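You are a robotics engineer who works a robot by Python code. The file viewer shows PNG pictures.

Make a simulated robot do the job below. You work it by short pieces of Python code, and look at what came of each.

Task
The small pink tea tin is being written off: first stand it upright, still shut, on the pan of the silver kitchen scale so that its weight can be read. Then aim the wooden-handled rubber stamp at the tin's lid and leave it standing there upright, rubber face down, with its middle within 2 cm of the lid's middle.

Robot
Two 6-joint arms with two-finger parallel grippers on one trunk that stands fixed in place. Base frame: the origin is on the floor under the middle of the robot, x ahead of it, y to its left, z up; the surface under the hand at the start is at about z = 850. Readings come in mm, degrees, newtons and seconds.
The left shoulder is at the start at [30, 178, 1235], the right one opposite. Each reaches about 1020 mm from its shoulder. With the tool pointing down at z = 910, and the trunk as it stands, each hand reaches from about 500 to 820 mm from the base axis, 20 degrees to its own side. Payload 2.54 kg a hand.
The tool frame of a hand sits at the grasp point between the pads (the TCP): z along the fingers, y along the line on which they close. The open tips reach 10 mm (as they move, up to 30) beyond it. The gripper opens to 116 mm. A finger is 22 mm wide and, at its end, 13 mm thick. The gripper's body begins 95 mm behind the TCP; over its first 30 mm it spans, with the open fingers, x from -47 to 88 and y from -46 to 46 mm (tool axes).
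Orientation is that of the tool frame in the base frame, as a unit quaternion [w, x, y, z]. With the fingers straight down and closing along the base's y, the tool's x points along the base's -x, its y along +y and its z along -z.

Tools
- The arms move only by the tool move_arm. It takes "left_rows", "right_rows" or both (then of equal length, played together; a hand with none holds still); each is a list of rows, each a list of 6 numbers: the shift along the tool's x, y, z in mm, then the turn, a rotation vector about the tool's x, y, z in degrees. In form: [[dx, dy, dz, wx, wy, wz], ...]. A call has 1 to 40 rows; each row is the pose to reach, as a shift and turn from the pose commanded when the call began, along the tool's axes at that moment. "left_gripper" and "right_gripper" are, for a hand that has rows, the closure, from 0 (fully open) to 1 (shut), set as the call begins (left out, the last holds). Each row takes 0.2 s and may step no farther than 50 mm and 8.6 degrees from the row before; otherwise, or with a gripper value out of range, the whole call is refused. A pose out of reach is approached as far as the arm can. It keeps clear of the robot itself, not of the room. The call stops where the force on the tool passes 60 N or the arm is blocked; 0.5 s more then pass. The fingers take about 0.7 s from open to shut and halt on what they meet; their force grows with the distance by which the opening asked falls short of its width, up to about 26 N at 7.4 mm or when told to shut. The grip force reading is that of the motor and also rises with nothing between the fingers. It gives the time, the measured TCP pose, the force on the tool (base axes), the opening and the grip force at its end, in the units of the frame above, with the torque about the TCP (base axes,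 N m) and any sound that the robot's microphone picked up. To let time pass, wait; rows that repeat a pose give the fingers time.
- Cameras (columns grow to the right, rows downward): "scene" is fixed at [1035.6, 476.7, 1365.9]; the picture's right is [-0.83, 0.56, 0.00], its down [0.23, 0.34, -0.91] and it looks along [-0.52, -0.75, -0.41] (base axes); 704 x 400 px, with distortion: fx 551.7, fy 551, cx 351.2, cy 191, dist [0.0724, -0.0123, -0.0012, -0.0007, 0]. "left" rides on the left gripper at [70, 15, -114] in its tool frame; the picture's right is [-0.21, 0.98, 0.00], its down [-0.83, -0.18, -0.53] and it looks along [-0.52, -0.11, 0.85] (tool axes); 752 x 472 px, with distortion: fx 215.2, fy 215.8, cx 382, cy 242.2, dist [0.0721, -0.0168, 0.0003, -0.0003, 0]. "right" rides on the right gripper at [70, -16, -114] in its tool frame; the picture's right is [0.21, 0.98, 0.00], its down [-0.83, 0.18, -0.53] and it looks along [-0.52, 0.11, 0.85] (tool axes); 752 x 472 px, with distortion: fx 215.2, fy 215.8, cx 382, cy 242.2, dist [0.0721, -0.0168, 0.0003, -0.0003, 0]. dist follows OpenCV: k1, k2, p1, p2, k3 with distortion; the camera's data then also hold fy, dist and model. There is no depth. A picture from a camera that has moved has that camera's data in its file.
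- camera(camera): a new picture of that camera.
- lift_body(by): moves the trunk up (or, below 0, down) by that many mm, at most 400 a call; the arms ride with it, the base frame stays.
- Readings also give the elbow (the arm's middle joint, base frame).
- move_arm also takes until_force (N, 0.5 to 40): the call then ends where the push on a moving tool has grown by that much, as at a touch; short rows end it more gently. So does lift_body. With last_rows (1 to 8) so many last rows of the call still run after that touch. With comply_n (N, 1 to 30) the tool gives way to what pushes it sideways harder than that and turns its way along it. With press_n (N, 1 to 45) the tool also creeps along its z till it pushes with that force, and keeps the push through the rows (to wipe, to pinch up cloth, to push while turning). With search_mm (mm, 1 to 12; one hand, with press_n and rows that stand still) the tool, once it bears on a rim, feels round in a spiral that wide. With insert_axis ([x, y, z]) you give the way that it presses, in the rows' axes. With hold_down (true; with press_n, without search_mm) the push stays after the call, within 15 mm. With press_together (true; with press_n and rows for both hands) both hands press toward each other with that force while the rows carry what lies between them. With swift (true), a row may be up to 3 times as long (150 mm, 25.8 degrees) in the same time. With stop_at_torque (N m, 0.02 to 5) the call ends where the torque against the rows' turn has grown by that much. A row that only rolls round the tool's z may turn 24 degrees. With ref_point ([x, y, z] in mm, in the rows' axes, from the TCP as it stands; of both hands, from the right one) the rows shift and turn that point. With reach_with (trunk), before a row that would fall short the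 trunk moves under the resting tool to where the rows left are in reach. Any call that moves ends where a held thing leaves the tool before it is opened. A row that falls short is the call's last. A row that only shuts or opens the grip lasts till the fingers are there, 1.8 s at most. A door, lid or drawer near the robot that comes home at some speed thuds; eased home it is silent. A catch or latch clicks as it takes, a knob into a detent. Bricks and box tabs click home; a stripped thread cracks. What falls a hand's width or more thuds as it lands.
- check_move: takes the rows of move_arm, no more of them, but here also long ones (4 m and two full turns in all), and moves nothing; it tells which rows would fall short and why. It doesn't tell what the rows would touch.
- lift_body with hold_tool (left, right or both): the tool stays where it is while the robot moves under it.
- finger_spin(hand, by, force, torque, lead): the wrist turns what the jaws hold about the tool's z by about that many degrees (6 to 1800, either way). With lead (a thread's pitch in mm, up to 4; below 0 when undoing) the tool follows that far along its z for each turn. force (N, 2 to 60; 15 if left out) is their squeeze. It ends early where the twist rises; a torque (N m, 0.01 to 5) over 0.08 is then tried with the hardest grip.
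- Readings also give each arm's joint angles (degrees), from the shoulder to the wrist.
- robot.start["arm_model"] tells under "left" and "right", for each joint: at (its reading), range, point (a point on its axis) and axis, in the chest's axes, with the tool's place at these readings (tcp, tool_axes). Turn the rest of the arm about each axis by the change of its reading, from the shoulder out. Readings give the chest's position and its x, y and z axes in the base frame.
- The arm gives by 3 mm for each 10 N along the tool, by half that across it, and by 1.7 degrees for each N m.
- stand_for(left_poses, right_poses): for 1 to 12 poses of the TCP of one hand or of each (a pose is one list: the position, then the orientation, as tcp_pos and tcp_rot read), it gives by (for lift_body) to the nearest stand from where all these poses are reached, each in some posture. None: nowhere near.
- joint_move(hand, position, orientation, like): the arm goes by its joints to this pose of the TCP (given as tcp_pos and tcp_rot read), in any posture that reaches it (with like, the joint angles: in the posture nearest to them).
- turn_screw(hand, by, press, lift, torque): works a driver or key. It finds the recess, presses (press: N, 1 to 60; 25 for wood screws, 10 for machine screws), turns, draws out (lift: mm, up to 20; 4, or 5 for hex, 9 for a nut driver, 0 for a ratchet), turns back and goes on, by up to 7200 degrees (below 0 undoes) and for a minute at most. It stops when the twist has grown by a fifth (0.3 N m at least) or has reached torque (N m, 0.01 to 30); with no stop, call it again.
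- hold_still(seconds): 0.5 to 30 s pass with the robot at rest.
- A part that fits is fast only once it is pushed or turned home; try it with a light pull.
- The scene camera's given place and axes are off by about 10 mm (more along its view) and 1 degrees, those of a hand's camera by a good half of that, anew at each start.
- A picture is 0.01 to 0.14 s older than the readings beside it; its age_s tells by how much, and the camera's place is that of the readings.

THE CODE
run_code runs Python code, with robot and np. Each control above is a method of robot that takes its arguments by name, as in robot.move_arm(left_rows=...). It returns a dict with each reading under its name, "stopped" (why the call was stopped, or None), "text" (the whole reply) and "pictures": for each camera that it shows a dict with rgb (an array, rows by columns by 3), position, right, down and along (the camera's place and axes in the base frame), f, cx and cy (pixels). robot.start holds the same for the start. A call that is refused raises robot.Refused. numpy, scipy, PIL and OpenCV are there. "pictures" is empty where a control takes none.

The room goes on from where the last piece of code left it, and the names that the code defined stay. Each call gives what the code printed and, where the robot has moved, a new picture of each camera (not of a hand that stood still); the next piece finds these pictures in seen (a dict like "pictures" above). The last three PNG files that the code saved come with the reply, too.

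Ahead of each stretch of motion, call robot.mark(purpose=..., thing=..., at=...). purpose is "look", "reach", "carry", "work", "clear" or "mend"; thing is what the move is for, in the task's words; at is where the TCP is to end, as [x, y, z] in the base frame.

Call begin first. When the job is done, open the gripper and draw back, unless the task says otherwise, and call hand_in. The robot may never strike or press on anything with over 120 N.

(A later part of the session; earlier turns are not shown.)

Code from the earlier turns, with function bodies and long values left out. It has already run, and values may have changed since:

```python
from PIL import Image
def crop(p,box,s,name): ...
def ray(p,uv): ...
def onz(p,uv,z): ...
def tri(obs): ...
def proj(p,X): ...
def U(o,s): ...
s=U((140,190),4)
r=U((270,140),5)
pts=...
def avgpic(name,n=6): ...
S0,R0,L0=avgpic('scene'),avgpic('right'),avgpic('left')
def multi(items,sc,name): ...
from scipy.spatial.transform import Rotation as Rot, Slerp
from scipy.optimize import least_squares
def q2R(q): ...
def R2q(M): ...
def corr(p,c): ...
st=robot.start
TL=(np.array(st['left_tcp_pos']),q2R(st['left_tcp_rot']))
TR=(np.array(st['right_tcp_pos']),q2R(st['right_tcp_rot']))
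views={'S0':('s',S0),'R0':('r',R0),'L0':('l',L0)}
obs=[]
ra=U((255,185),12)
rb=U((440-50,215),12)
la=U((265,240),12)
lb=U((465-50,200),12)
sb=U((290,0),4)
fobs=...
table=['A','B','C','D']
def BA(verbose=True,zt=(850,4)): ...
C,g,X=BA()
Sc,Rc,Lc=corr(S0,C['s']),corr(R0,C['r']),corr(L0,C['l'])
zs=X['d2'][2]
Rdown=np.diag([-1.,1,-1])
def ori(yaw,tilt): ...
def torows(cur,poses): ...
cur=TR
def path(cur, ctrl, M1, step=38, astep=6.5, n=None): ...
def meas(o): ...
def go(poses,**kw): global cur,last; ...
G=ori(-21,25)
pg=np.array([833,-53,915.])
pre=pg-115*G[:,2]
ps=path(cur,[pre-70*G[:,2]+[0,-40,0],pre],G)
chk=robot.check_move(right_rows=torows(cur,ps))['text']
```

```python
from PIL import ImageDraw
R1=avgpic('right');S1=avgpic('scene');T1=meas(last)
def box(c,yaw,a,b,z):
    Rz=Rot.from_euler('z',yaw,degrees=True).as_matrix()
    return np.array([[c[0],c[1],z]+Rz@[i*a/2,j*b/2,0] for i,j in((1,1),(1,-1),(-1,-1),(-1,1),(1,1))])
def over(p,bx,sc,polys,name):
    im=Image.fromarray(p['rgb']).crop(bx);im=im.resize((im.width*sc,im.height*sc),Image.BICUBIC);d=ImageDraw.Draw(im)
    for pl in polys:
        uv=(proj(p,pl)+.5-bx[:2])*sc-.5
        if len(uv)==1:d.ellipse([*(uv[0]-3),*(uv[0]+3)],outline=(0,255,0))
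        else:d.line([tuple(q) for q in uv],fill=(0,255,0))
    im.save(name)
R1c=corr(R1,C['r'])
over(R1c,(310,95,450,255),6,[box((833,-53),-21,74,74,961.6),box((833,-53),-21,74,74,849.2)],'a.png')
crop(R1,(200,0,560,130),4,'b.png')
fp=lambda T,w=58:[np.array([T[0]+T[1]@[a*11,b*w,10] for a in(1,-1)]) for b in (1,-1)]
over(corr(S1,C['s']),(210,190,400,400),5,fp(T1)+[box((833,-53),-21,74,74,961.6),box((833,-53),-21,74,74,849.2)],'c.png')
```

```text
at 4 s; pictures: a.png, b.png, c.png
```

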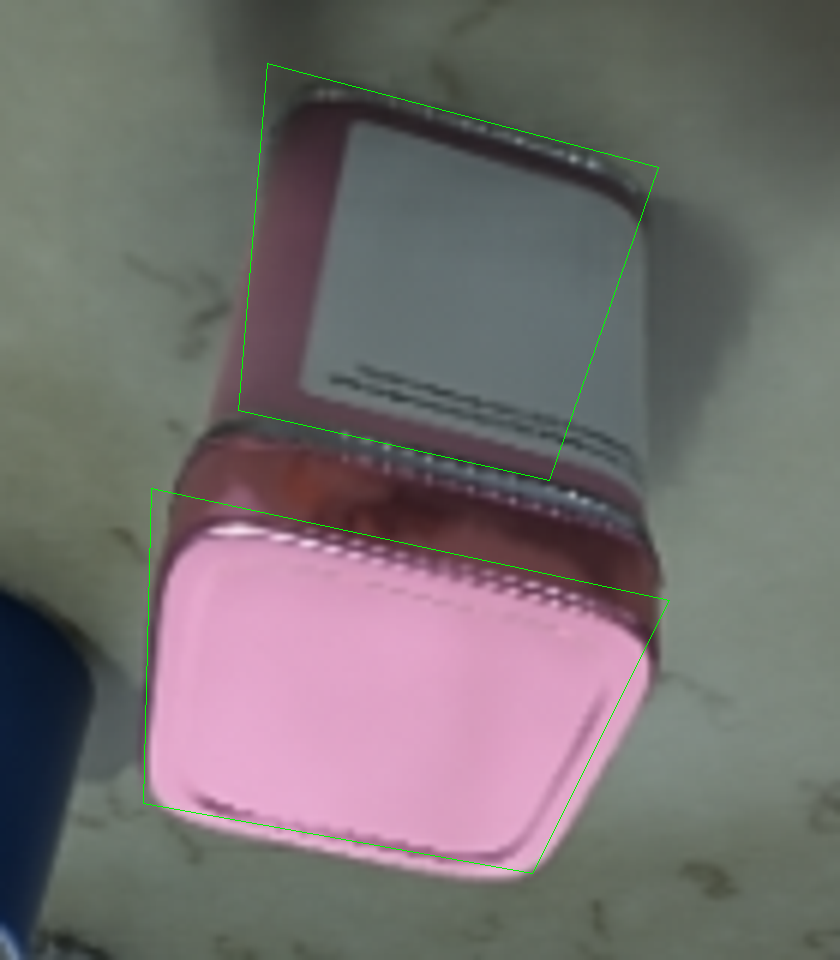

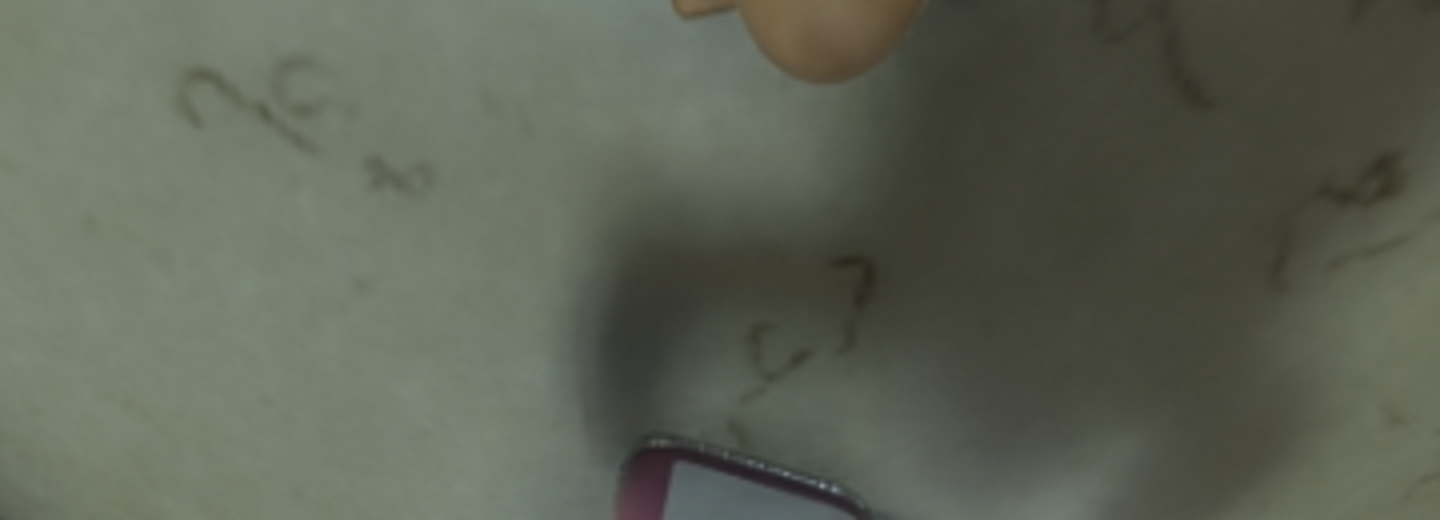

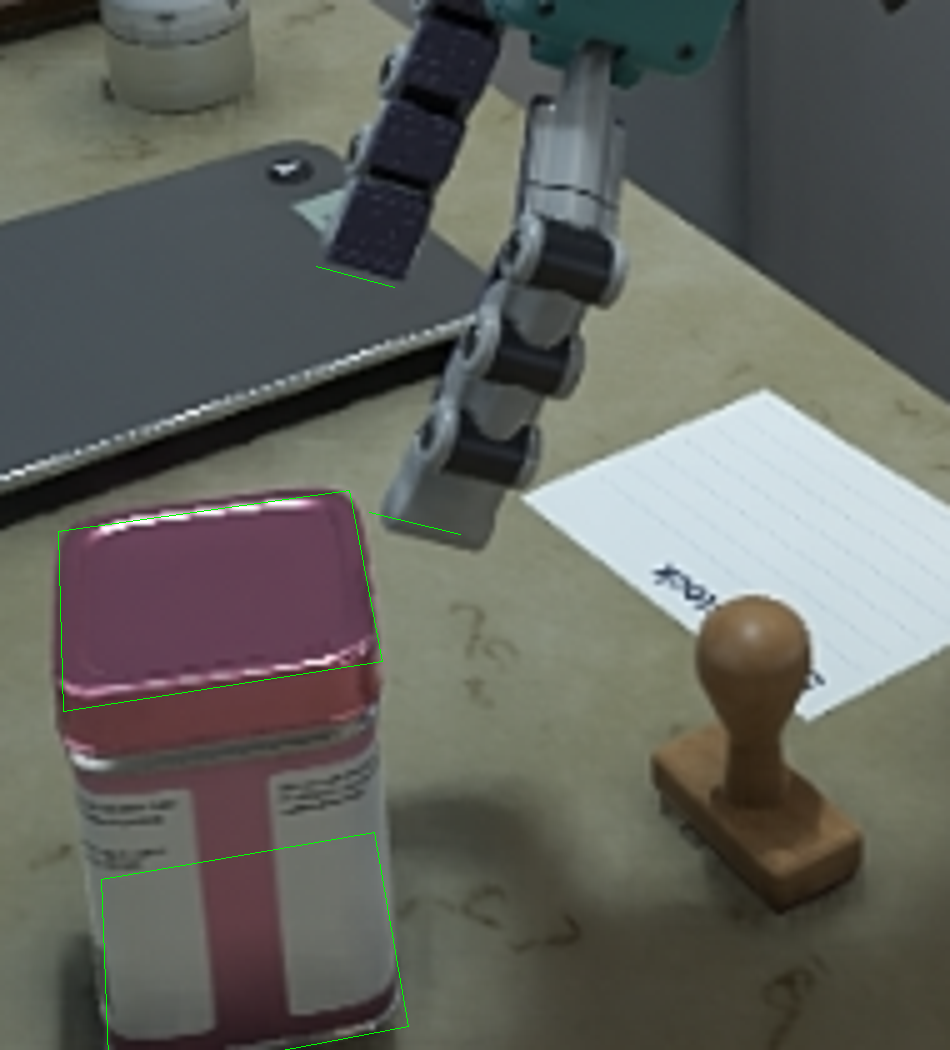

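```python
pg=np.array([831,-52,915.])
F0=robot.camera(camera='scene');print(F0['text'])
go(path(cur,[pg],G,step=28))
go([cur],right_gripper=0.5)
```

```text
taken
None | time_s: 5.9
left_tcp_pos: [527.6, 97.9, 1229.3]
left_tcp_rot: [-0.001, 0.0, 1.0, 0.0]
left_wrist_force: [0.0, -0.2, 0.0]
left_wrist_torque: [-0.06, 0.02, 0.02]
left_width: 115.9
left_gripper_force: 0.2
left_joint angles: [-9.4, 14.5, 0.0, 107.6, 0.0, 89.9, 9.4]
left_elbow: [116.0, 166.9, 1575.5]
right_tcp_pos: [830.6, -50.3, 916.0]
right_tcp_rot: [0.214, 0.177, 0.96, -0.037]
right_wrist_force: [-0.1, 0.0, 0.1]
right_wrist_torque: [0.0, 0.01, 0.01]
right_width: 116.0
right_gripper_force: 0.1
right_joint angles: [-13.1, 76.2, 0.0, 122.7, -14.5, 69.1, 36.7]
right_elbow: [362.8, -102.1, 1319.9]
right joints allow a turn about the tool's z of: [130.0, -210.0]
trunk travel left (down, up): [-283.0, 257.0]
chest position: [5.0, -0.2, 1233.4]
chest axes: [[1.0, 0.0, -0.0037], [0.0, 1.0, -0.0003], [0.0037, 0.0003, 1.0]]
None | time_s: 6.9
left_tcp_pos: [527.5, 97.8, 1229.3]
left_tcp_rot: [-0.001, 0.0, 1.0, 0.0]
left_wrist_force: [-0.7, 0.5, 0.0]
left_mean force: [-0.15, 0.29, -0.18]
left_wrist_torque: [-0.01, -0.01, 0.02]
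left_width: 115.9
left_gripper_force: 0.1
left_joint angles: [-9.4, 14.6, 0.0, 107.7, 0.0, 89.9, 9.4]
left_elbow: [118.6, 165.8, 1578.5]
right_tcp_pos: [829.6, -51.1, 917.2]
right_tcp_rot: [0.213, 0.178, 0.96, -0.036]
right_wrist_force: [-1.3, -0.4, 1.6]
right_mean force: [-0.39, -0.49, 0.63]
right_wrist_torque: [0.07, -0.03, 0.0]
right_width: 79.0
right_gripper_force: 25.6
right_joint angles: [-13.1, 76.2, 0.0, 122.6, -14.5, 69.2, 36.7]
right_elbow: [362.8, -102.1, 1319.9]
right joints allow a turn about the tool's z of: [130.0, -210.0]
trunk travel left (down, up): [-283.0, 257.0]
chest position: [4.6, -0.4, 1233.5]
chest axes: [[1.0, -0.0001, -0.0034], [0.0001, 1.0, -0.0002], [0.0034, 0.0002, 1.0]]
at 7 s; pictures: scene, right
```

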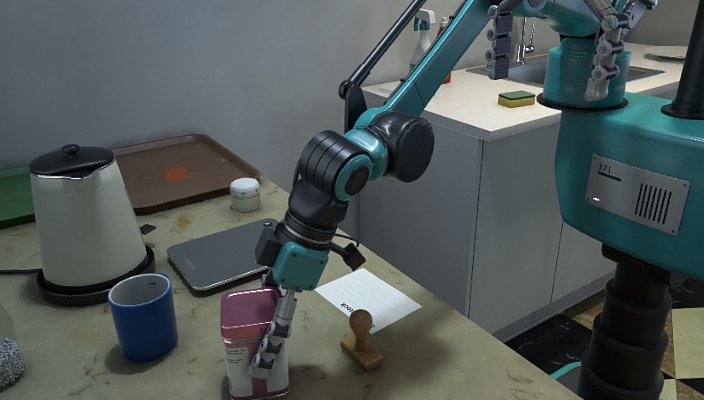

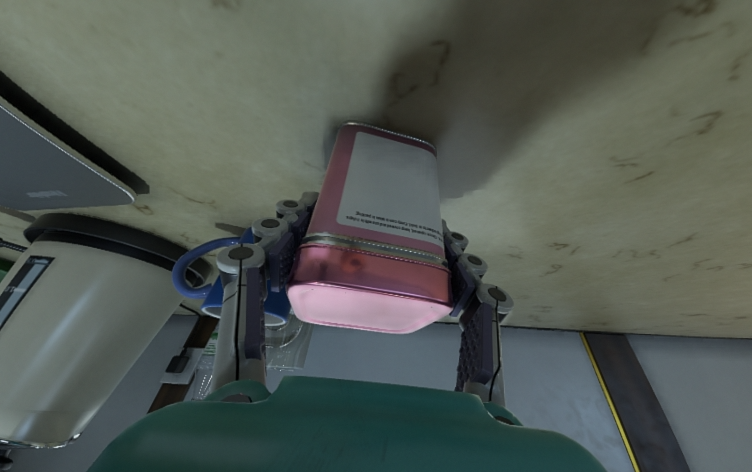

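```python
R2=avgpic('right');S2=avgpic('scene');T2=meas(last)
def bright(p,gm=.7):
    q=dict(p);q['rgb']=(255*(p['rgb']/255.)**gm).astype(np.uint8);return q
tb=[box((833,-53),-21,74,74,964),box((833,-53),-21,74,74,849.2)]
over(bright(corr(R2,C['r'])),(200,100,540,400),4,tb,'a.png')
over(bright(corr(S2,C['s'])),(210,230,400,400),6,tb,'b.png')
```

```text
at 7 s; pictures: a.png, b.png
```

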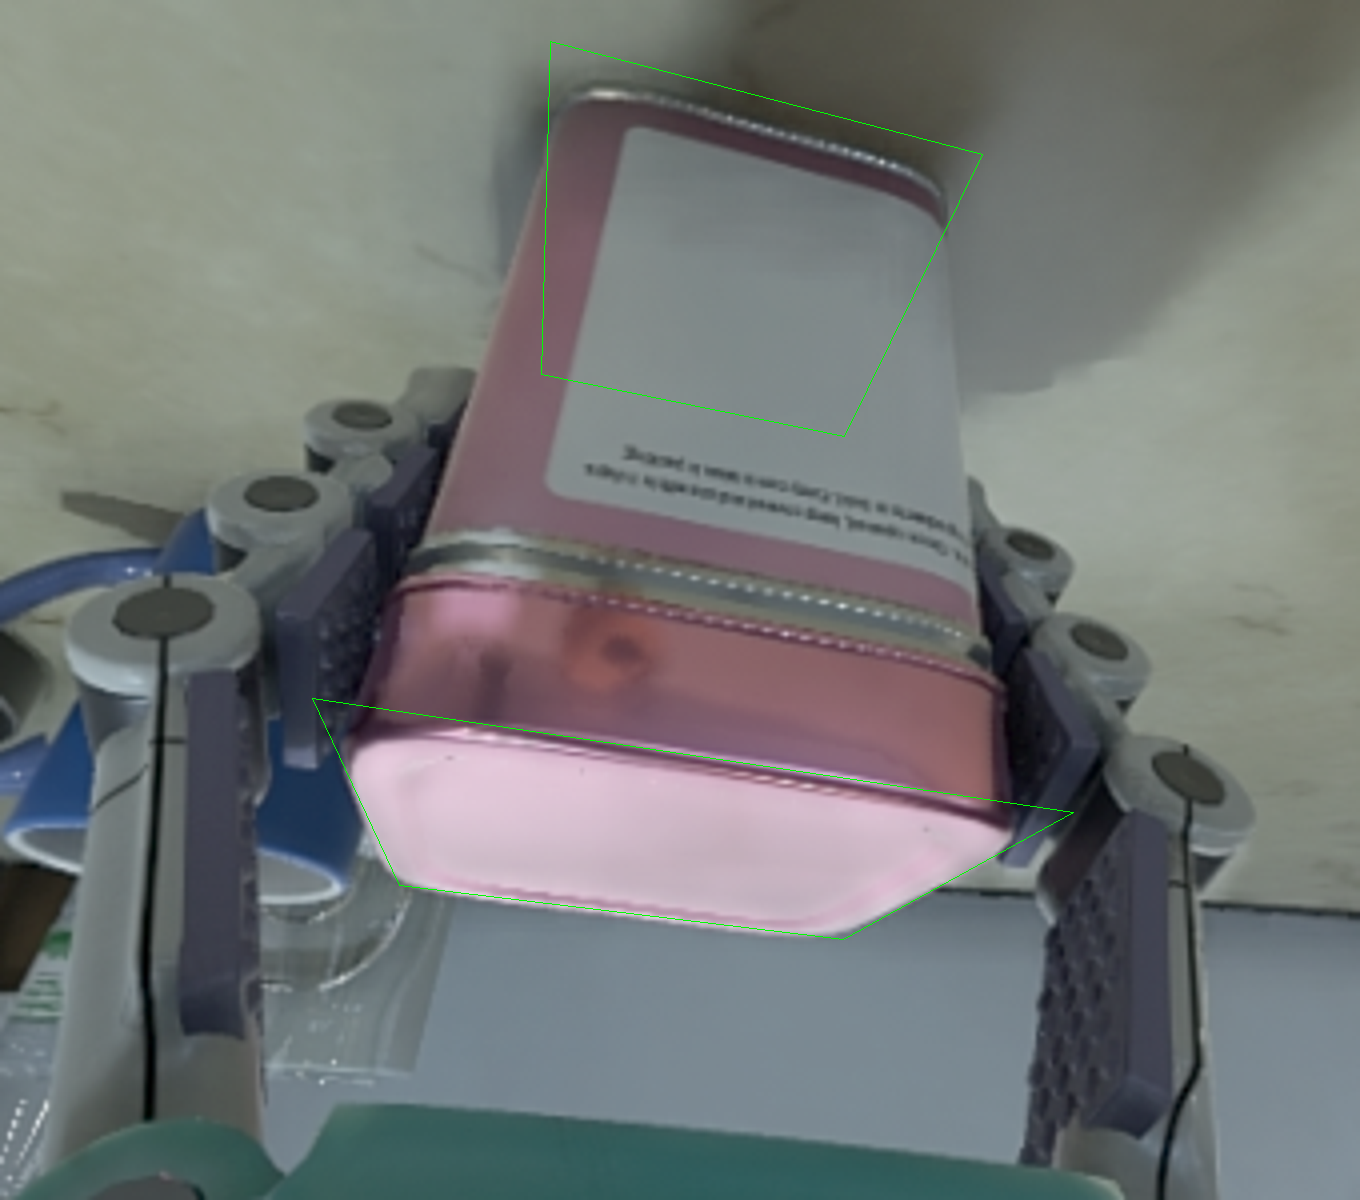

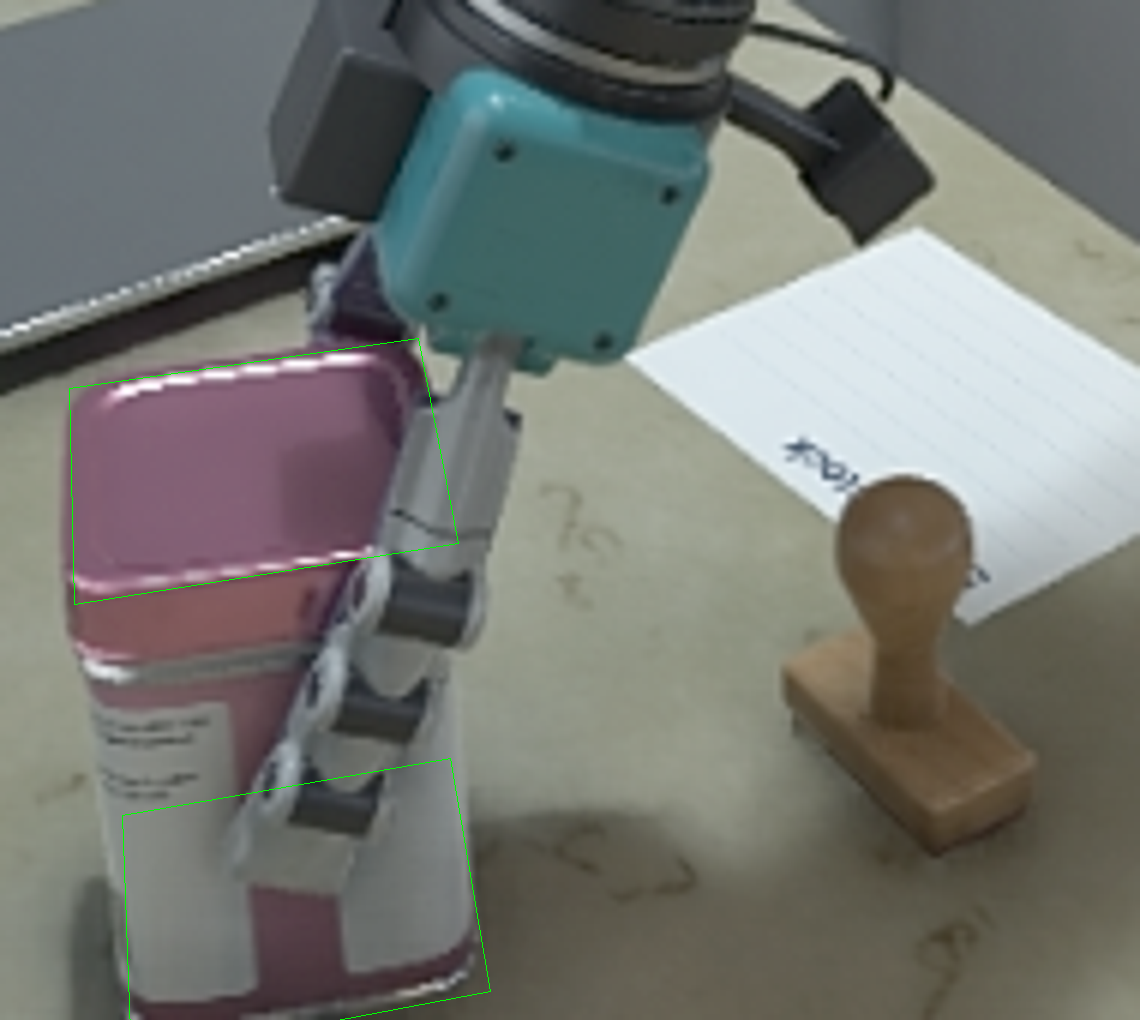

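```python
print('mug handle',onz(Rc,r(440,740),900))
Gp=ori(-15,25);pp=np.array([738,-360,933.])
ps=path(cur,[pg+[-5,0,95],[750,-200,1020],pp+[0,0,90],pp+[0,0,18]],Gp,step=30)
chk=robot.check_move(right_rows=torows(cur,ps))['text'];print(len(ps),chk,[p.round(0).tolist() for p,_ in ps])
if 'every row' in chk:
    robot.mark(purpose='carry',thing='small pink tea tin',at=pp.tolist())
    go(ps)
```

```text
mug handle [ 899.47407772 -262.76286031  900.        ]
17 every row is in reach [[830.0, -52.0, 922.0], [829.0, -55.0, 935.0], [824.0, -63.0, 952.0], [815.0, -80.0, 971.0], [805.0, -103.0, 985.0], [795.0, -128.0, 994.0], [786.0, -154.0, 1001.0], [777.0, -181.0, 1005.0], [769.0, -208.0, 1008.0], [762.0, -235.0, 1008.0], [755.0, -263.0, 1007.0], [749.0, -290.0, 1003.0], [744.0, -317.0, 996.0], [740.0, -341.0, 985.0], [738.0, -355.0, 970.0], [738.0, -359.0, 958.0], [738.0, -360.0, 951.0]]
stopped in row 9 (right hand): the held thing left the tool; the commanded pose is now the measured one | time_s: 9.0
left_tcp_pos: [526.6, 97.6, 1231.0]
left_tcp_rot: [-0.001, 0.0, 1.0, 0.0]
left_wrist_force: [0.6, -0.6, 0.2]
left_wrist_torque: [-0.02, 0.01, 0.0]
left_width: 115.9
left_gripper_force: 0.0
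left_joint angles: [-9.4, 14.6, 0.0, 107.6, 0.0, 89.9, 9.4]
left_elbow: [118.6, 165.8, 1578.5]
right_tcp_pos: [780.2, -180.6, 1008.4]
right_tcp_rot: [0.213, 0.154, 0.964, -0.033]
right_wrist_force: [0.0, 0.1, 0.4]
right_wrist_torque: [0.06, -0.01, 0.03]
right_width: 58.3
right_gripper_force: 0.1
right_joint angles: [-2.5, 55.4, 0.0, 128.1, -9.1, 66.5, 22.5]
right_elbow: [320.9, -163.4, 1437.1]
right joints allow a turn about the tool's z of: [150.0, -190.0]
trunk travel left (down, up): [-283.0, 257.0]
chest position: [5.3, -0.6, 1233.0]
chest axes: [[1.0, 0.0001, -0.0034], [-0.0001, 1.0, 0.0003], [0.0034, -0.0003, 1.0]]
stopped in row 9 (right hand): the held thing left the tool; the commanded pose is now the measured one
at 9 s; pictures: scene, right
```

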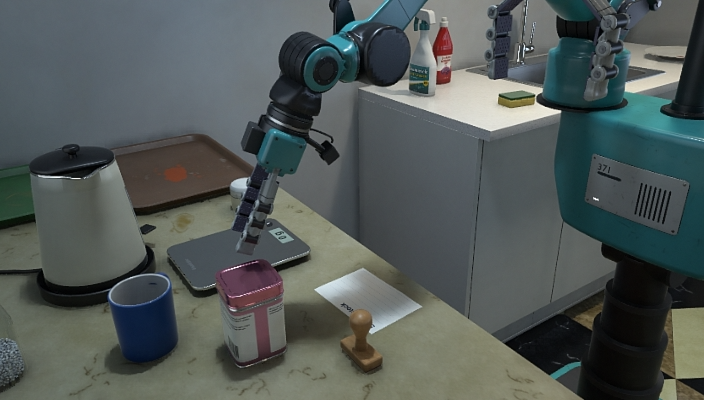

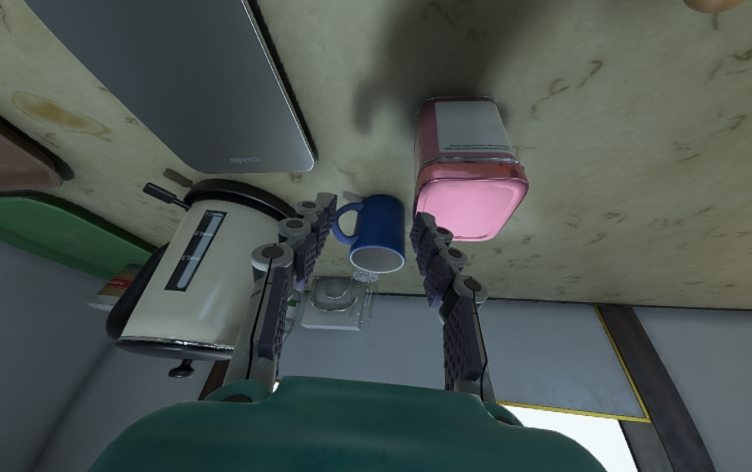

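```python
R3=avgpic('right');S3=avgpic('scene');T3=meas(last)
def intool(p,T,uv,x):
    o,d=ray(corr(p,C['r']),uv);o=T[1].T@(o-T[0]);d=T[1].T@d
    return (o+d*(x-o[0])/d[0]).round(1)
u=U((200,100),4)
for q,x in (((318,618),11),((318,765),-11),((372,535),11),((393,505),11),((437,450),11),((1062,740),11),((1003,858),-11),((1020,655),11),((1000,625),11)):
    print(q,intool(R2,T2,u(*q),x))
for q in ((163,612),(281,494),(362,415),(1188,777),(1098,639),(1030,546)):print('pin',intool(R2,T2,u(*q),11))
crop(bright(R3),(230,80,560,400),4,'a.png')
crop(bright(S3),(200,150,330,385),5,'b.png')
crop(bright(R0),(90,180,600,440),3,'c.png')
print({k:v for k,v in last.items() if k not in('pictures','text')})
```

```text
(318, 618) [ 11.  -40.6 -46.4]
(318, 765) [-11.  -41.6 -44.9]
(372, 535) [ 11.  -40.9 -30.1]
(393, 505) [ 11.  -40.8 -22.7]
(437, 450) [ 11.  -40.   -6.3]
(1062, 740) [ 11.  39. -46.]
(1003, 858) [-11.   41.6 -43.9]
(1020, 655) [ 11.   38.9 -30.8]
(1000, 625) [ 11.   38.1 -24.6]
pin [ 11.  -53.2 -49. ]
pin [ 11.  -52.7 -24.9]
pin [ 11.  -51.9  -0.2]
pin [ 11.   52.7 -48.5]
pin [ 11.   52.3 -23.6]
pin [11.  50.4  0.2]
{'stopped': 'stopped in row 9 (right hand): the held thing left the tool; the commanded pose is now the measured one', 'time_s': 9.0, 'left_tcp_pos': [526.6, 97.6, 1231.0], 'left_tcp_rot': [-0.001, 0.0, 1.0, 0.0], 'left_wrist_force': [0.6, -0.6, 0.2], 'left_wrist_torque': [-0.02, 0.01, 0.0], 'left_width': 115.9, 'left_gripper_force': 0.0, 'left_joint angles': [-9.4, 14.6, 0.0, 107.6, 0.0, 89.9, 9.4], 'left_elbow': [118.6, 165.8, 1578.5], 'right_tcp_pos': [780.2, -180.6, 1008.4], 'right_tcp_rot': [0.213, 0.154, 0.964, -0.033], 'right_wrist_force': [0.0, 0.1, 0.4], 'right_wrist_torque': [0.06, -0.01, 0.03], 'right_width': 58.3, 'right_gripper_force': 0.1, 'right_joint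 angles': [-2.5, 55.4, 0.0, 128.1, -9.1, 66.5, 22.5], 'right_elbow': [320.9, -163.4, 1437.1], "right joints allow a turn about the tool's z of": [150.0, -190.0], 'trunk travel left (down, up)': [-283.0, 257.0], 'chest position': [5.3, -0.6, 1233.0], 'chest axes': [[1.0, 0.0001, -0.0034], [-0.0001, 1.0, 0.0003], [0.0034, -0.0003, 1.0]], 'stopped in row 9 (right hand)': 'the held thing left the tool; the commanded pose is now the measured one'}
at 9 s; pictures: a.png, b.png, c.png
```

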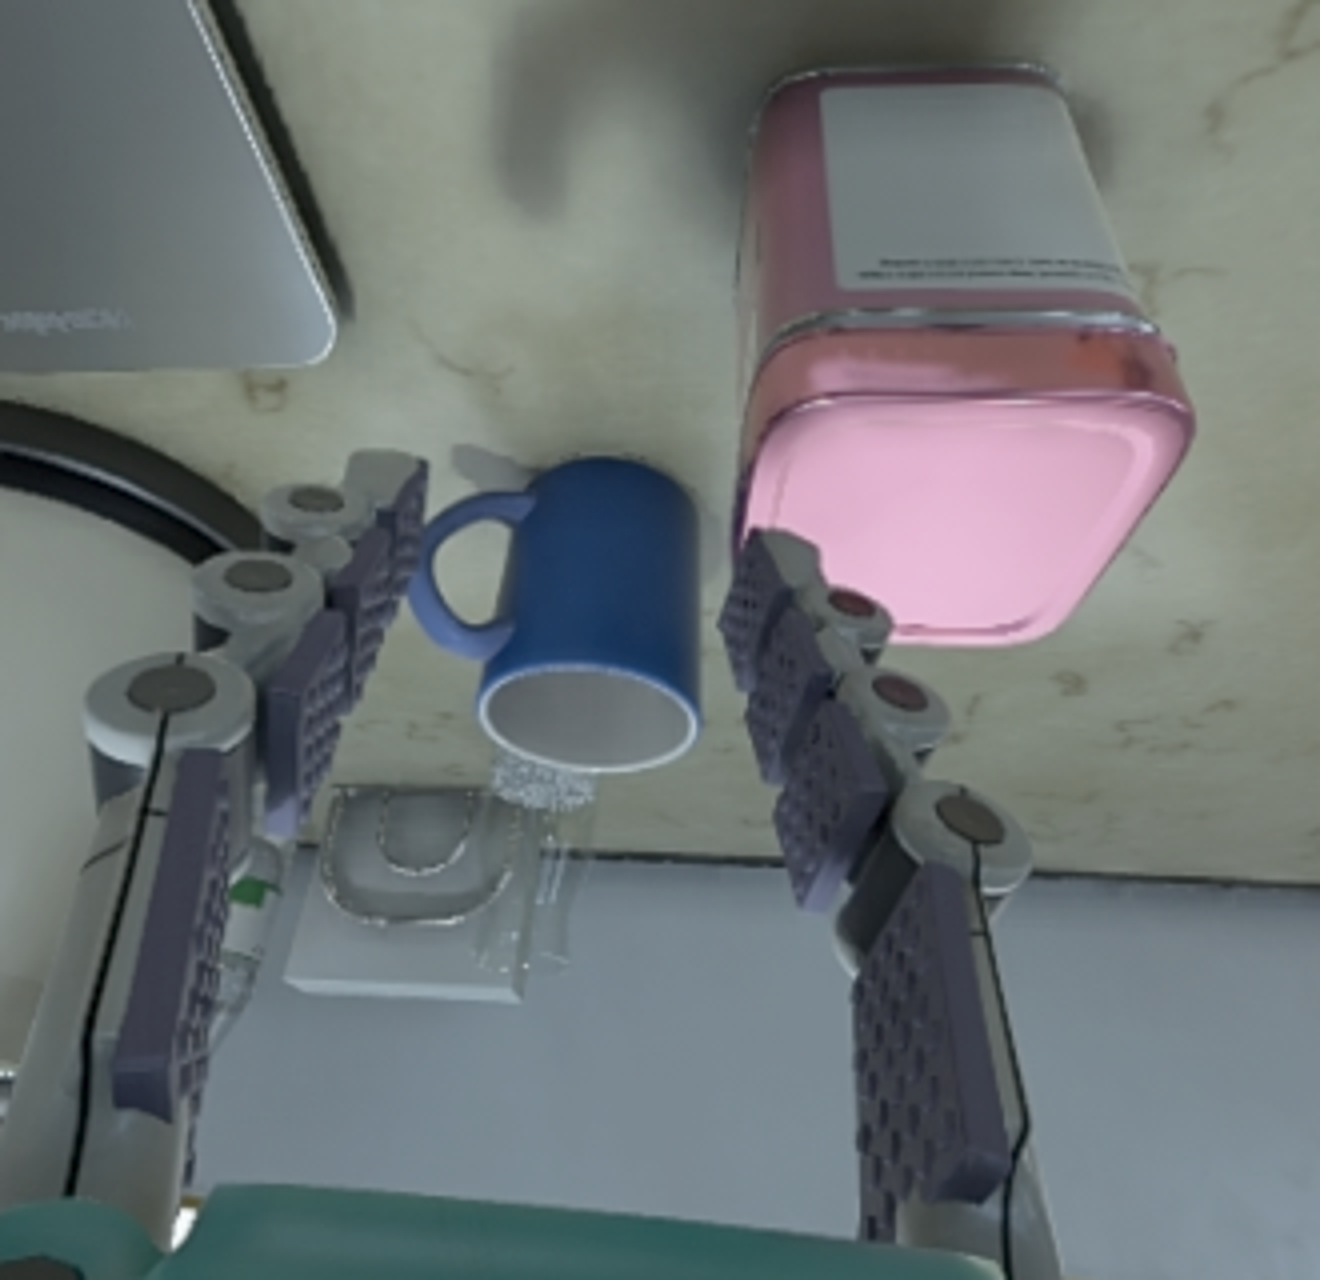

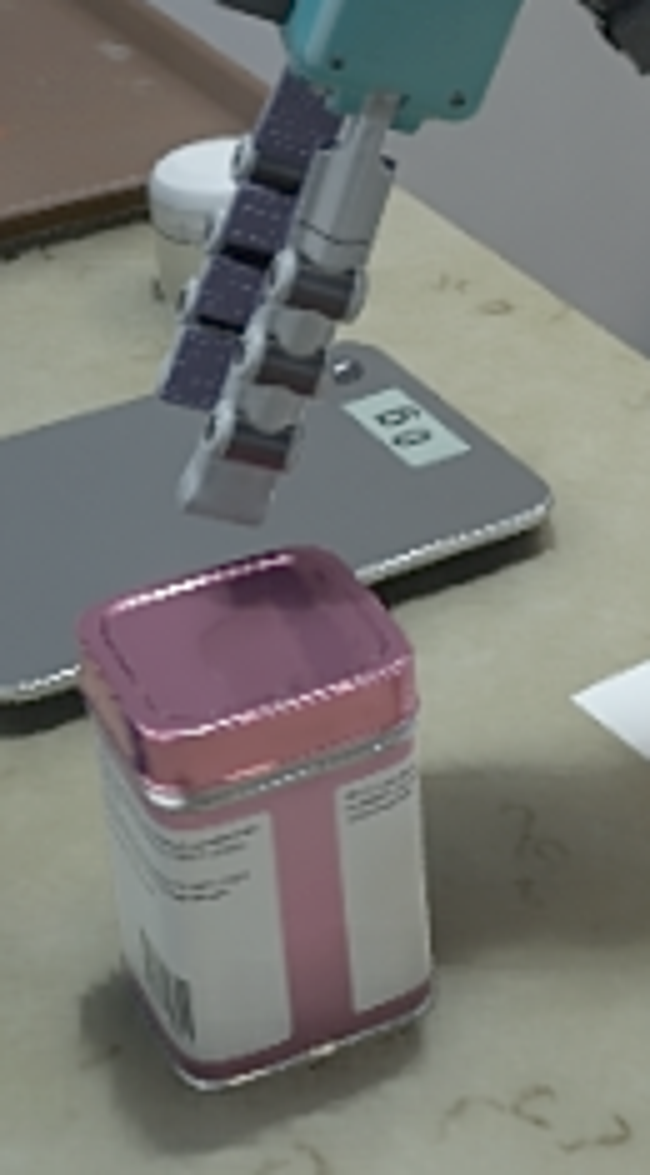

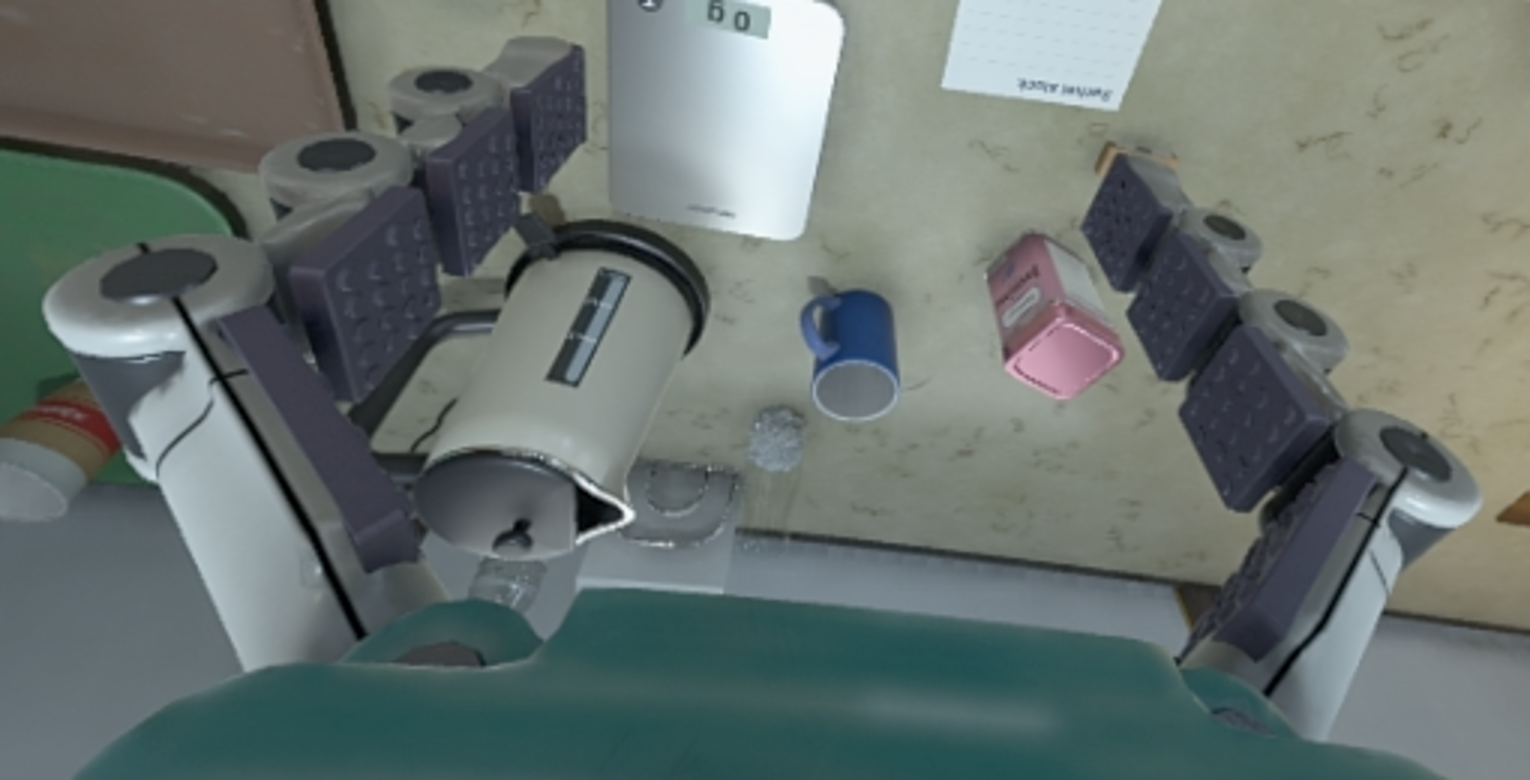

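```python
u3=U((230,80),4)
for q in ((171,688),(258,573),(318,499),(970,815),(900,691),(850,602)):print('pin3',intool(R3,T3,u3(*q),11))
for q,x in (((428,460),11),((752,527),11),((718,622),-11),((298,690),11),((298,830),-11),((865,790),11),((797,908),-11)):print('pad3',intool(R3,T3,u3(*q),x))
u0=U((90,180),3)
for q in ((159,277),(336,155),(443,82),(1416,455),(1296,315),(1226,228)):print('pin0',intool(R0,TR,u0(*q),11))
for q,x in (((235,675),11),((243,940),11),((1135,820),11),((1125,1100),11)):print('prox2',intool(R2,T2,u(*q),x))
multi([(bright(S1),(205,270,305,400)),(bright(S2),(205,270,305,400))],7,'a.png')
multi([(bright(R2,.5),(255,180,335,320)),(bright(R2,.5),(420,205,500,345))],8,'b.png')
R3c=corr(R3,C['r']);S3c=corr(S3,C['s'])
c=np.array([onz(R3c,u3(*q),964) for q in [(757,397),(1222,398),(1045,647),(735,645)]]);e=np.roll(c,-1,0)-c
print(c.round(0),c.mean(0),np.linalg.norm(e,axis=1).round(1),np.degrees(np.arctan2(e[:,1],e[:,0])).round(1))
```

```text
pin3 [ 11.  -45.7 -46.2]
pin3 [ 11.  -45.4 -21.1]
pin3 [ 11.  -44.5   3.2]
pin3 [ 11.   41.3 -45.5]
pin3 [ 11.   40.7 -21.2]
pin3 [11.  40.   3.7]
pad3 [ 11.  -32.2  27.2]
pad3 [11.  27.1 27. ]
pad3 [-11.   27.4  29.4]
pad3 [ 11.  -34.3 -43.3]
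pad3 [-11.  -34.  -41.6]
pad3 [ 11.   29.1 -44.2]
pad3 [-11.   28.9 -42.4]
pin0 [ 11.  -72.4 -64.9]
pin0 [ 11.  -72.2 -40.1]
pin0 [ 11.  -71.8 -15.4]
pin0 [ 11.   73.  -64.8]
pin0 [ 11.   72.1 -39.5]
pin0 [ 11.   72.3 -15.4]
prox2 [ 11.  -43.9 -56. ]
prox2 [ 11.  -32.3 -80.4]
prox2 [ 11.   42.9 -56.5]
prox2 [ 11.   29.5 -84.3]
[[ 773. -155.  964.]
 [ 778.  -79.  964.]
 [ 852.  -85.  964.]
 [ 852. -158.  964.]] [ 813.82648673 -119.12935359  964.        ] [75.5 74.1 72.8 78.4] [ 86.2  -4.3 -90.5 177.8]
at 9 s; pictures: a.png, b.png
```

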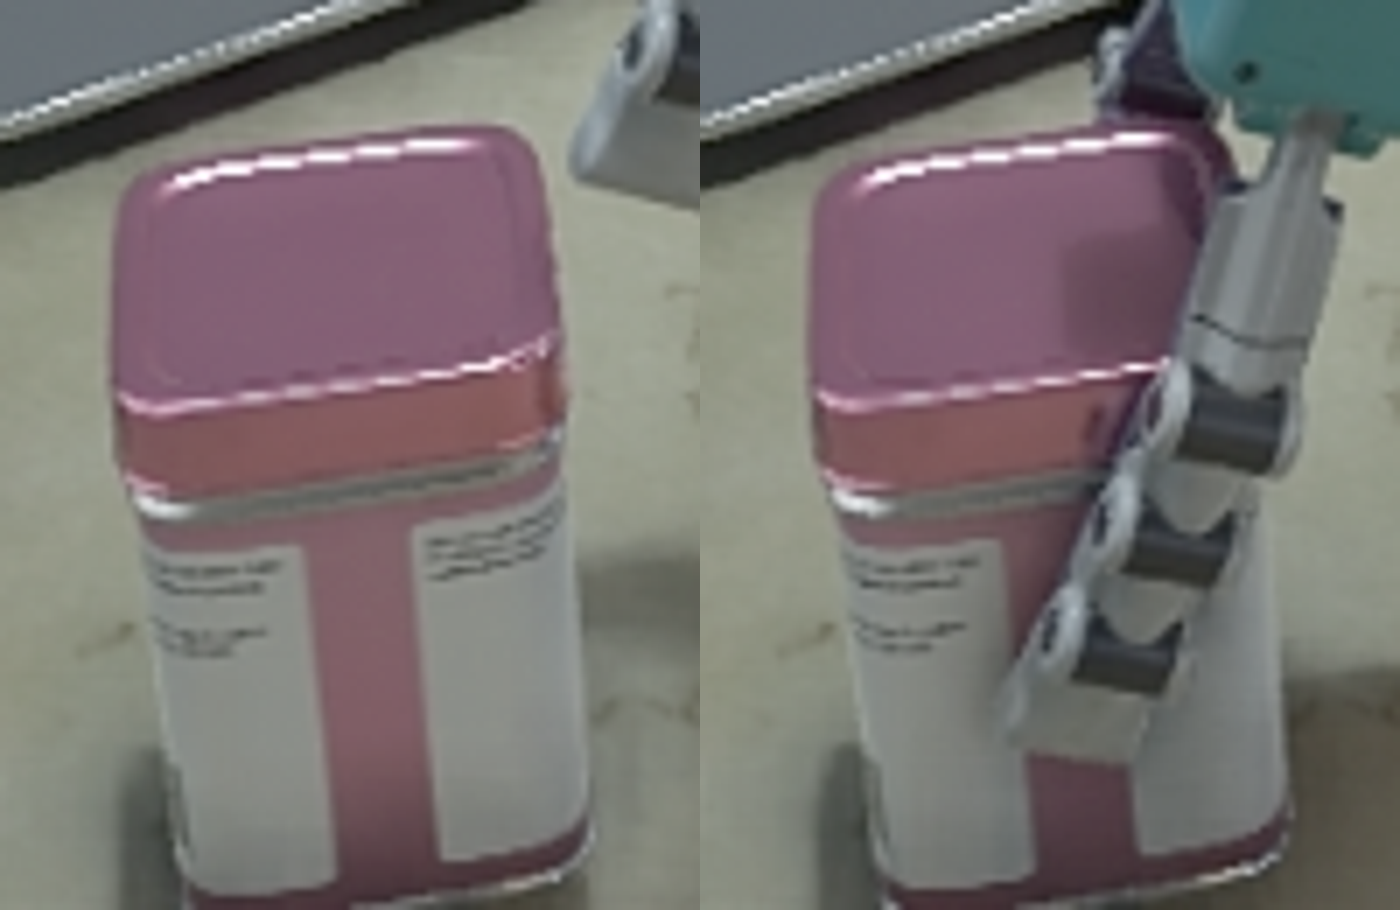

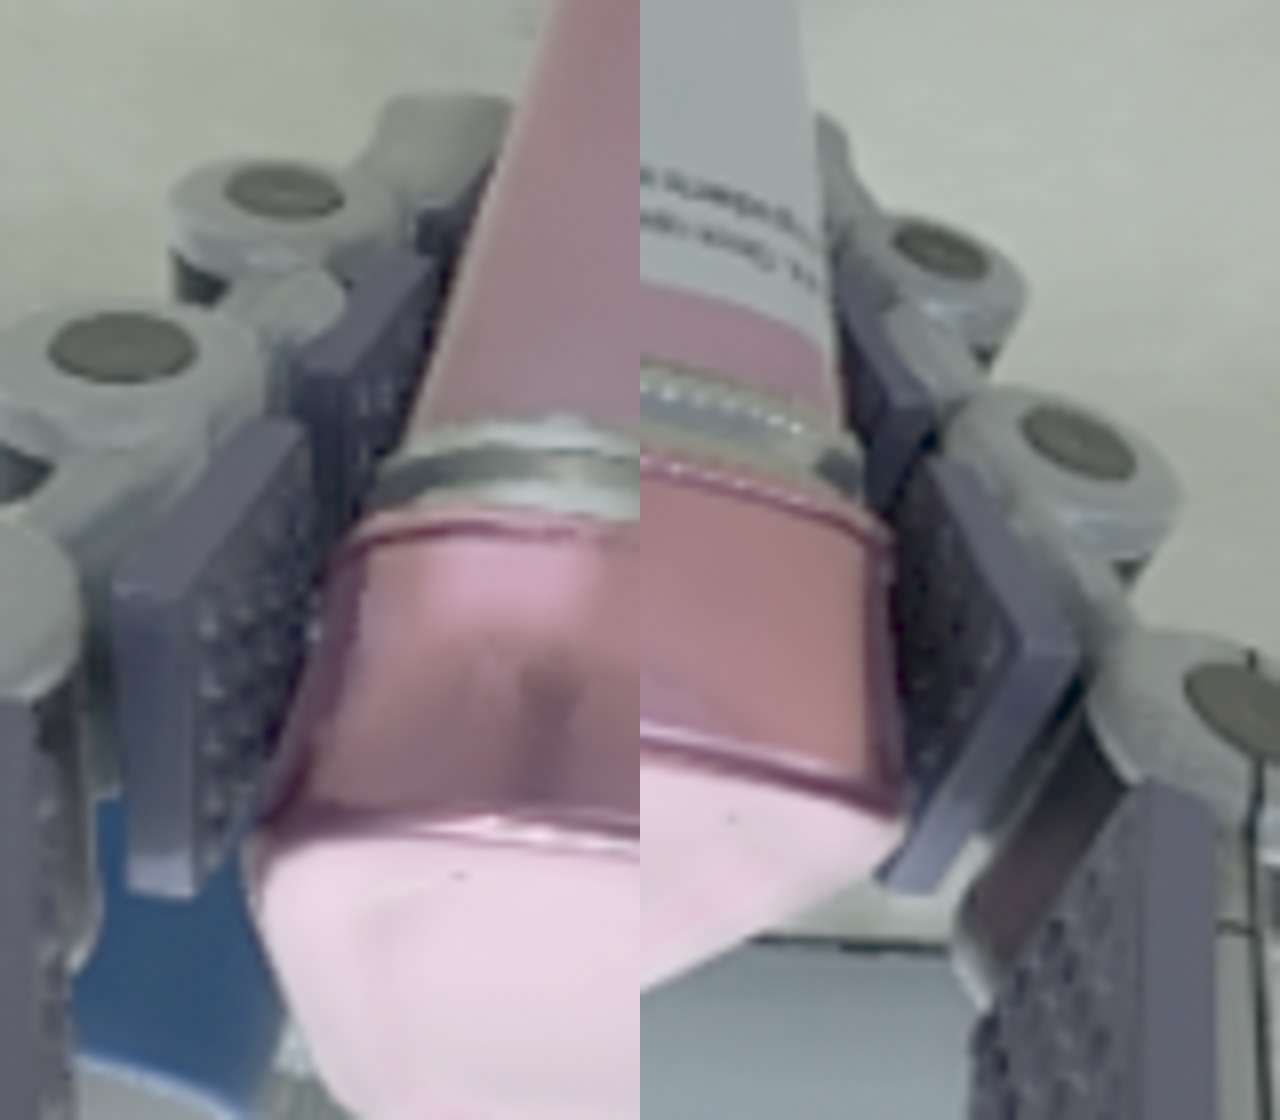

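```python
tc=(813.5,-119.3);ty=-2.7
tb=[box(tc,ty,75,75,964),box(tc,ty,73,73,849.2)]
over(bright(R3c),(400,85,545,255),6,tb,'a.png')
over(bright(S3c),(200,245,310,380),7,tb,'b.png')
G2=ori(ty,50);pg2=np.array([810,-119.2,904.]);pre2=np.array([755,-116.6,990.])
Gp=ori(ty,50);pp=np.array([736,-360,922.])
ps=path(cur,[pre2],G2);ps+=path(ps[-1],[pg2],G2,step=28)
ps+=[(pg2+[0,0,45],G2),(pp+[0,0,30],Gp),(pp,Gp),(pp+[-70,0,90],Gp)]
print(len(ps),robot.check_move(right_rows=torows(cur,ps))['text'])
```

```text
15 every row is in reach
at 9 s; pictures: scene, a.png, b.png
```

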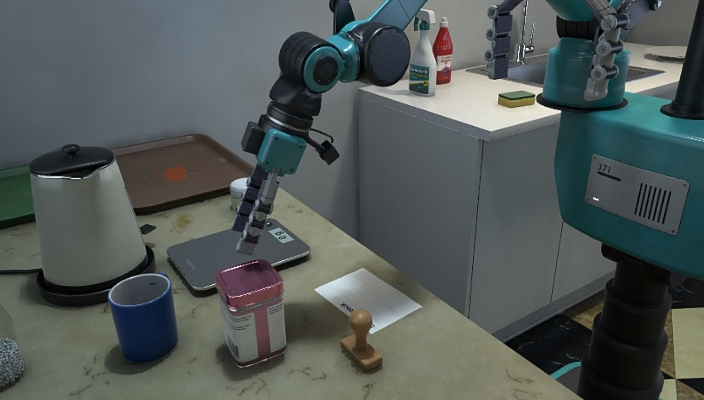

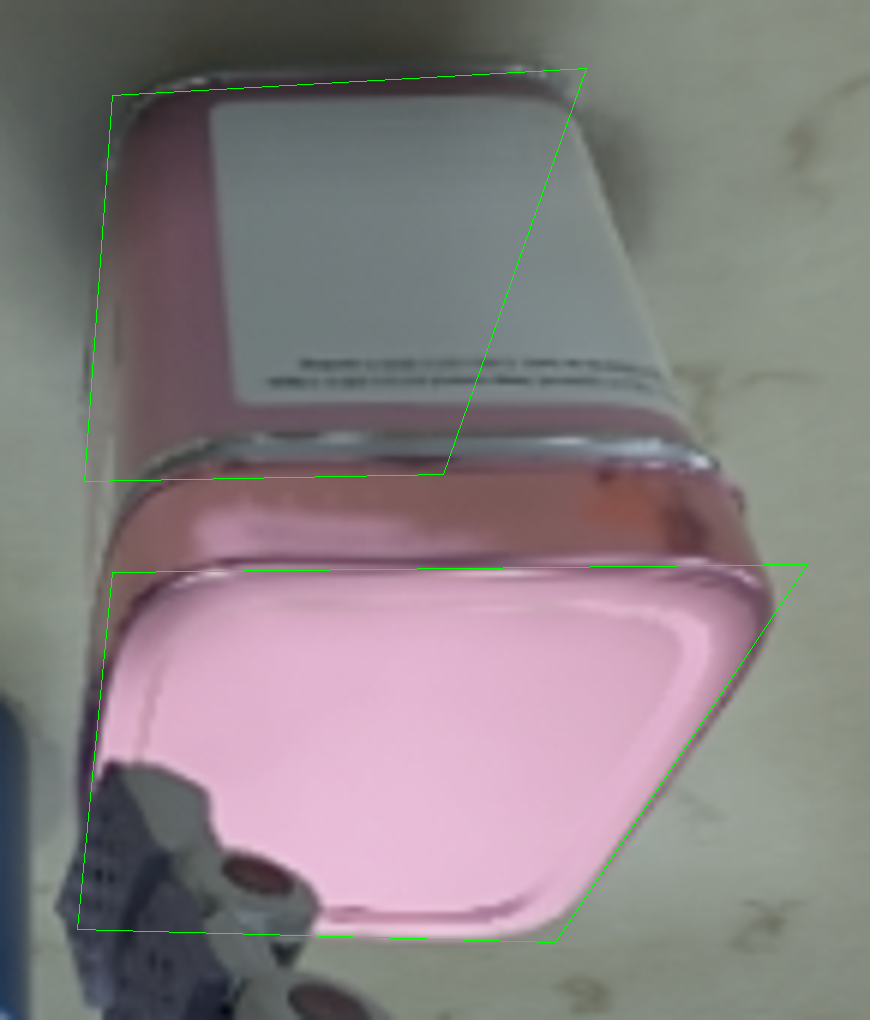

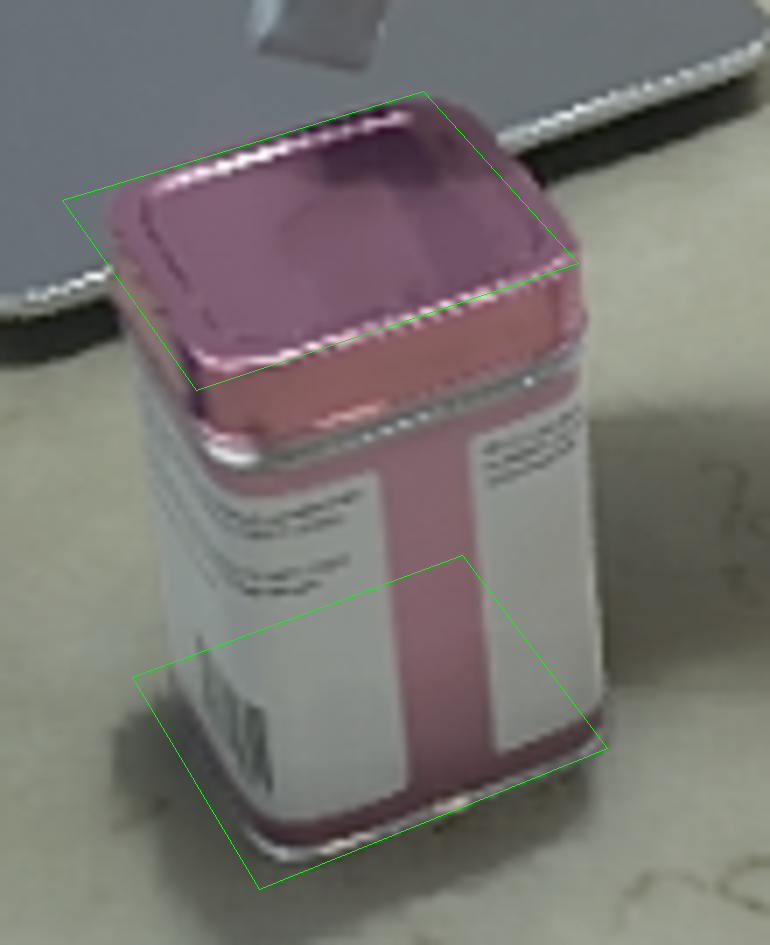

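```python
tc=(812.5,-119.2);ty=-3;G2=ori(ty,50);pg2=np.array([809,-119.5,903.])
def fingerpts(w,tip):
    return np.array([[x,sg*y,z] for x in(-12,0,12) for sg in(1,-1) for y in(w/2,w/2+13,w/2+22) for z in np.linspace(tip-80,tip,9)])
def dbox(Q,c,yaw,h,z0,z1):
    Q=(Q-[c[0],c[1],(z0+z1)/2])@Rot.from_euler('z',yaw,degrees=True).as_matrix()
    return np.linalg.norm(np.maximum(np.abs(Q)-[h[0],h[1],(z1-z0)/2],0),axis=1).min()
ps=path(cur,[[735,-135,1020],[725,-112,980],pg2-55*G2[:,2],pg2],G2,n=13)
for p,M in ps: print(p.round(0),round(dbox(p+fingerpts(116,10)@M.T,tc,ty,(38,38),849,965)),round(dbox(p+fingerpts(58,28)@M.T,tc,ty,(38,38),849,965)),round(dbox(p+fingerpts(116,10)@M.T,(699,-12),3,(15,15),849,927)))
chk=robot.check_move(right_rows=torows(cur,ps))['text'];print(chk)
ok=min(dbox(p+fingerpts(116,10)@M.T,tc,ty,(38,38),849,965) for p,M in ps)>12 and min(dbox(p+fingerpts(58,28)@M.T,tc,ty,(38,38),849,965) for p,M in ps[:4])>8
if ok and 'every row' in chk:
    robot.mark(purpose='mend',thing='small pink tea tin',at=pg2.tolist())
    go(ps,right_gripper=0)
```

```text
[ 777. -177. 1009.] 30 14 128
[ 770. -170. 1010.] 31 15 120
[ 760. -158. 1009.] 31 15 106
[ 750. -145. 1004.] 30 13 90
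[ 744. -133.  993.] 25 8 73
[ 746. -125.  978.] 16 0 60
[ 753. -120.  963.] 14 0 54
[ 763. -118.  949.] 17 0 49
[ 774. -118.  936.] 18 0 45
[ 786. -118.  923.] 19 0 42
[ 798. -119.  913.] 19 0 39
[ 805. -119.  906.] 19 0 39
[ 809. -120.  903.] 20 0 40
every row is in reach
None | time_s: 12.2
left_tcp_pos: [526.6, 97.9, 1231.0]
left_tcp_rot: [-0.001, 0.0, 1.0, 0.0]
left_wrist_force: [-0.5, 0.3, 0.2]
left_wrist_torque: [-0.03, 0.0, 0.01]
left_width: 115.9
left_gripper_force: 0.1
left_joint angles: [-9.4, 14.5, 0.0, 107.6, 0.0, 89.9, 9.4]
left_elbow: [118.6, 165.8, 1578.5]
right_tcp_pos: [809.0, -120.0, 904.0]
right_tcp_rot: [0.422, 0.024, 0.906, -0.009]
right_wrist_force: [-0.2, 0.2, 0.8]
right_wrist_torque: [0.0, 0.01, 0.02]
right_width: 115.7
right_gripper_force: 0.0
right_joint angles: [-6.5, 70.9, 0.0, 151.1, -10.8, 40.7, 14.5]
right_elbow: [361.6, -139.6, 1351.0]
right joints allow a turn about the tool's z of: [150.0, -180.0]
trunk travel left (down, up): [-283.0, 257.0]
chest position: [5.4, -0.3, 1233.0]
chest axes: [[1.0, 0.0, -0.0035], [0.0, 1.0, 0.0], [0.0035, 0.0, 1.0]]
at 12 s; pictures: scene, right
```

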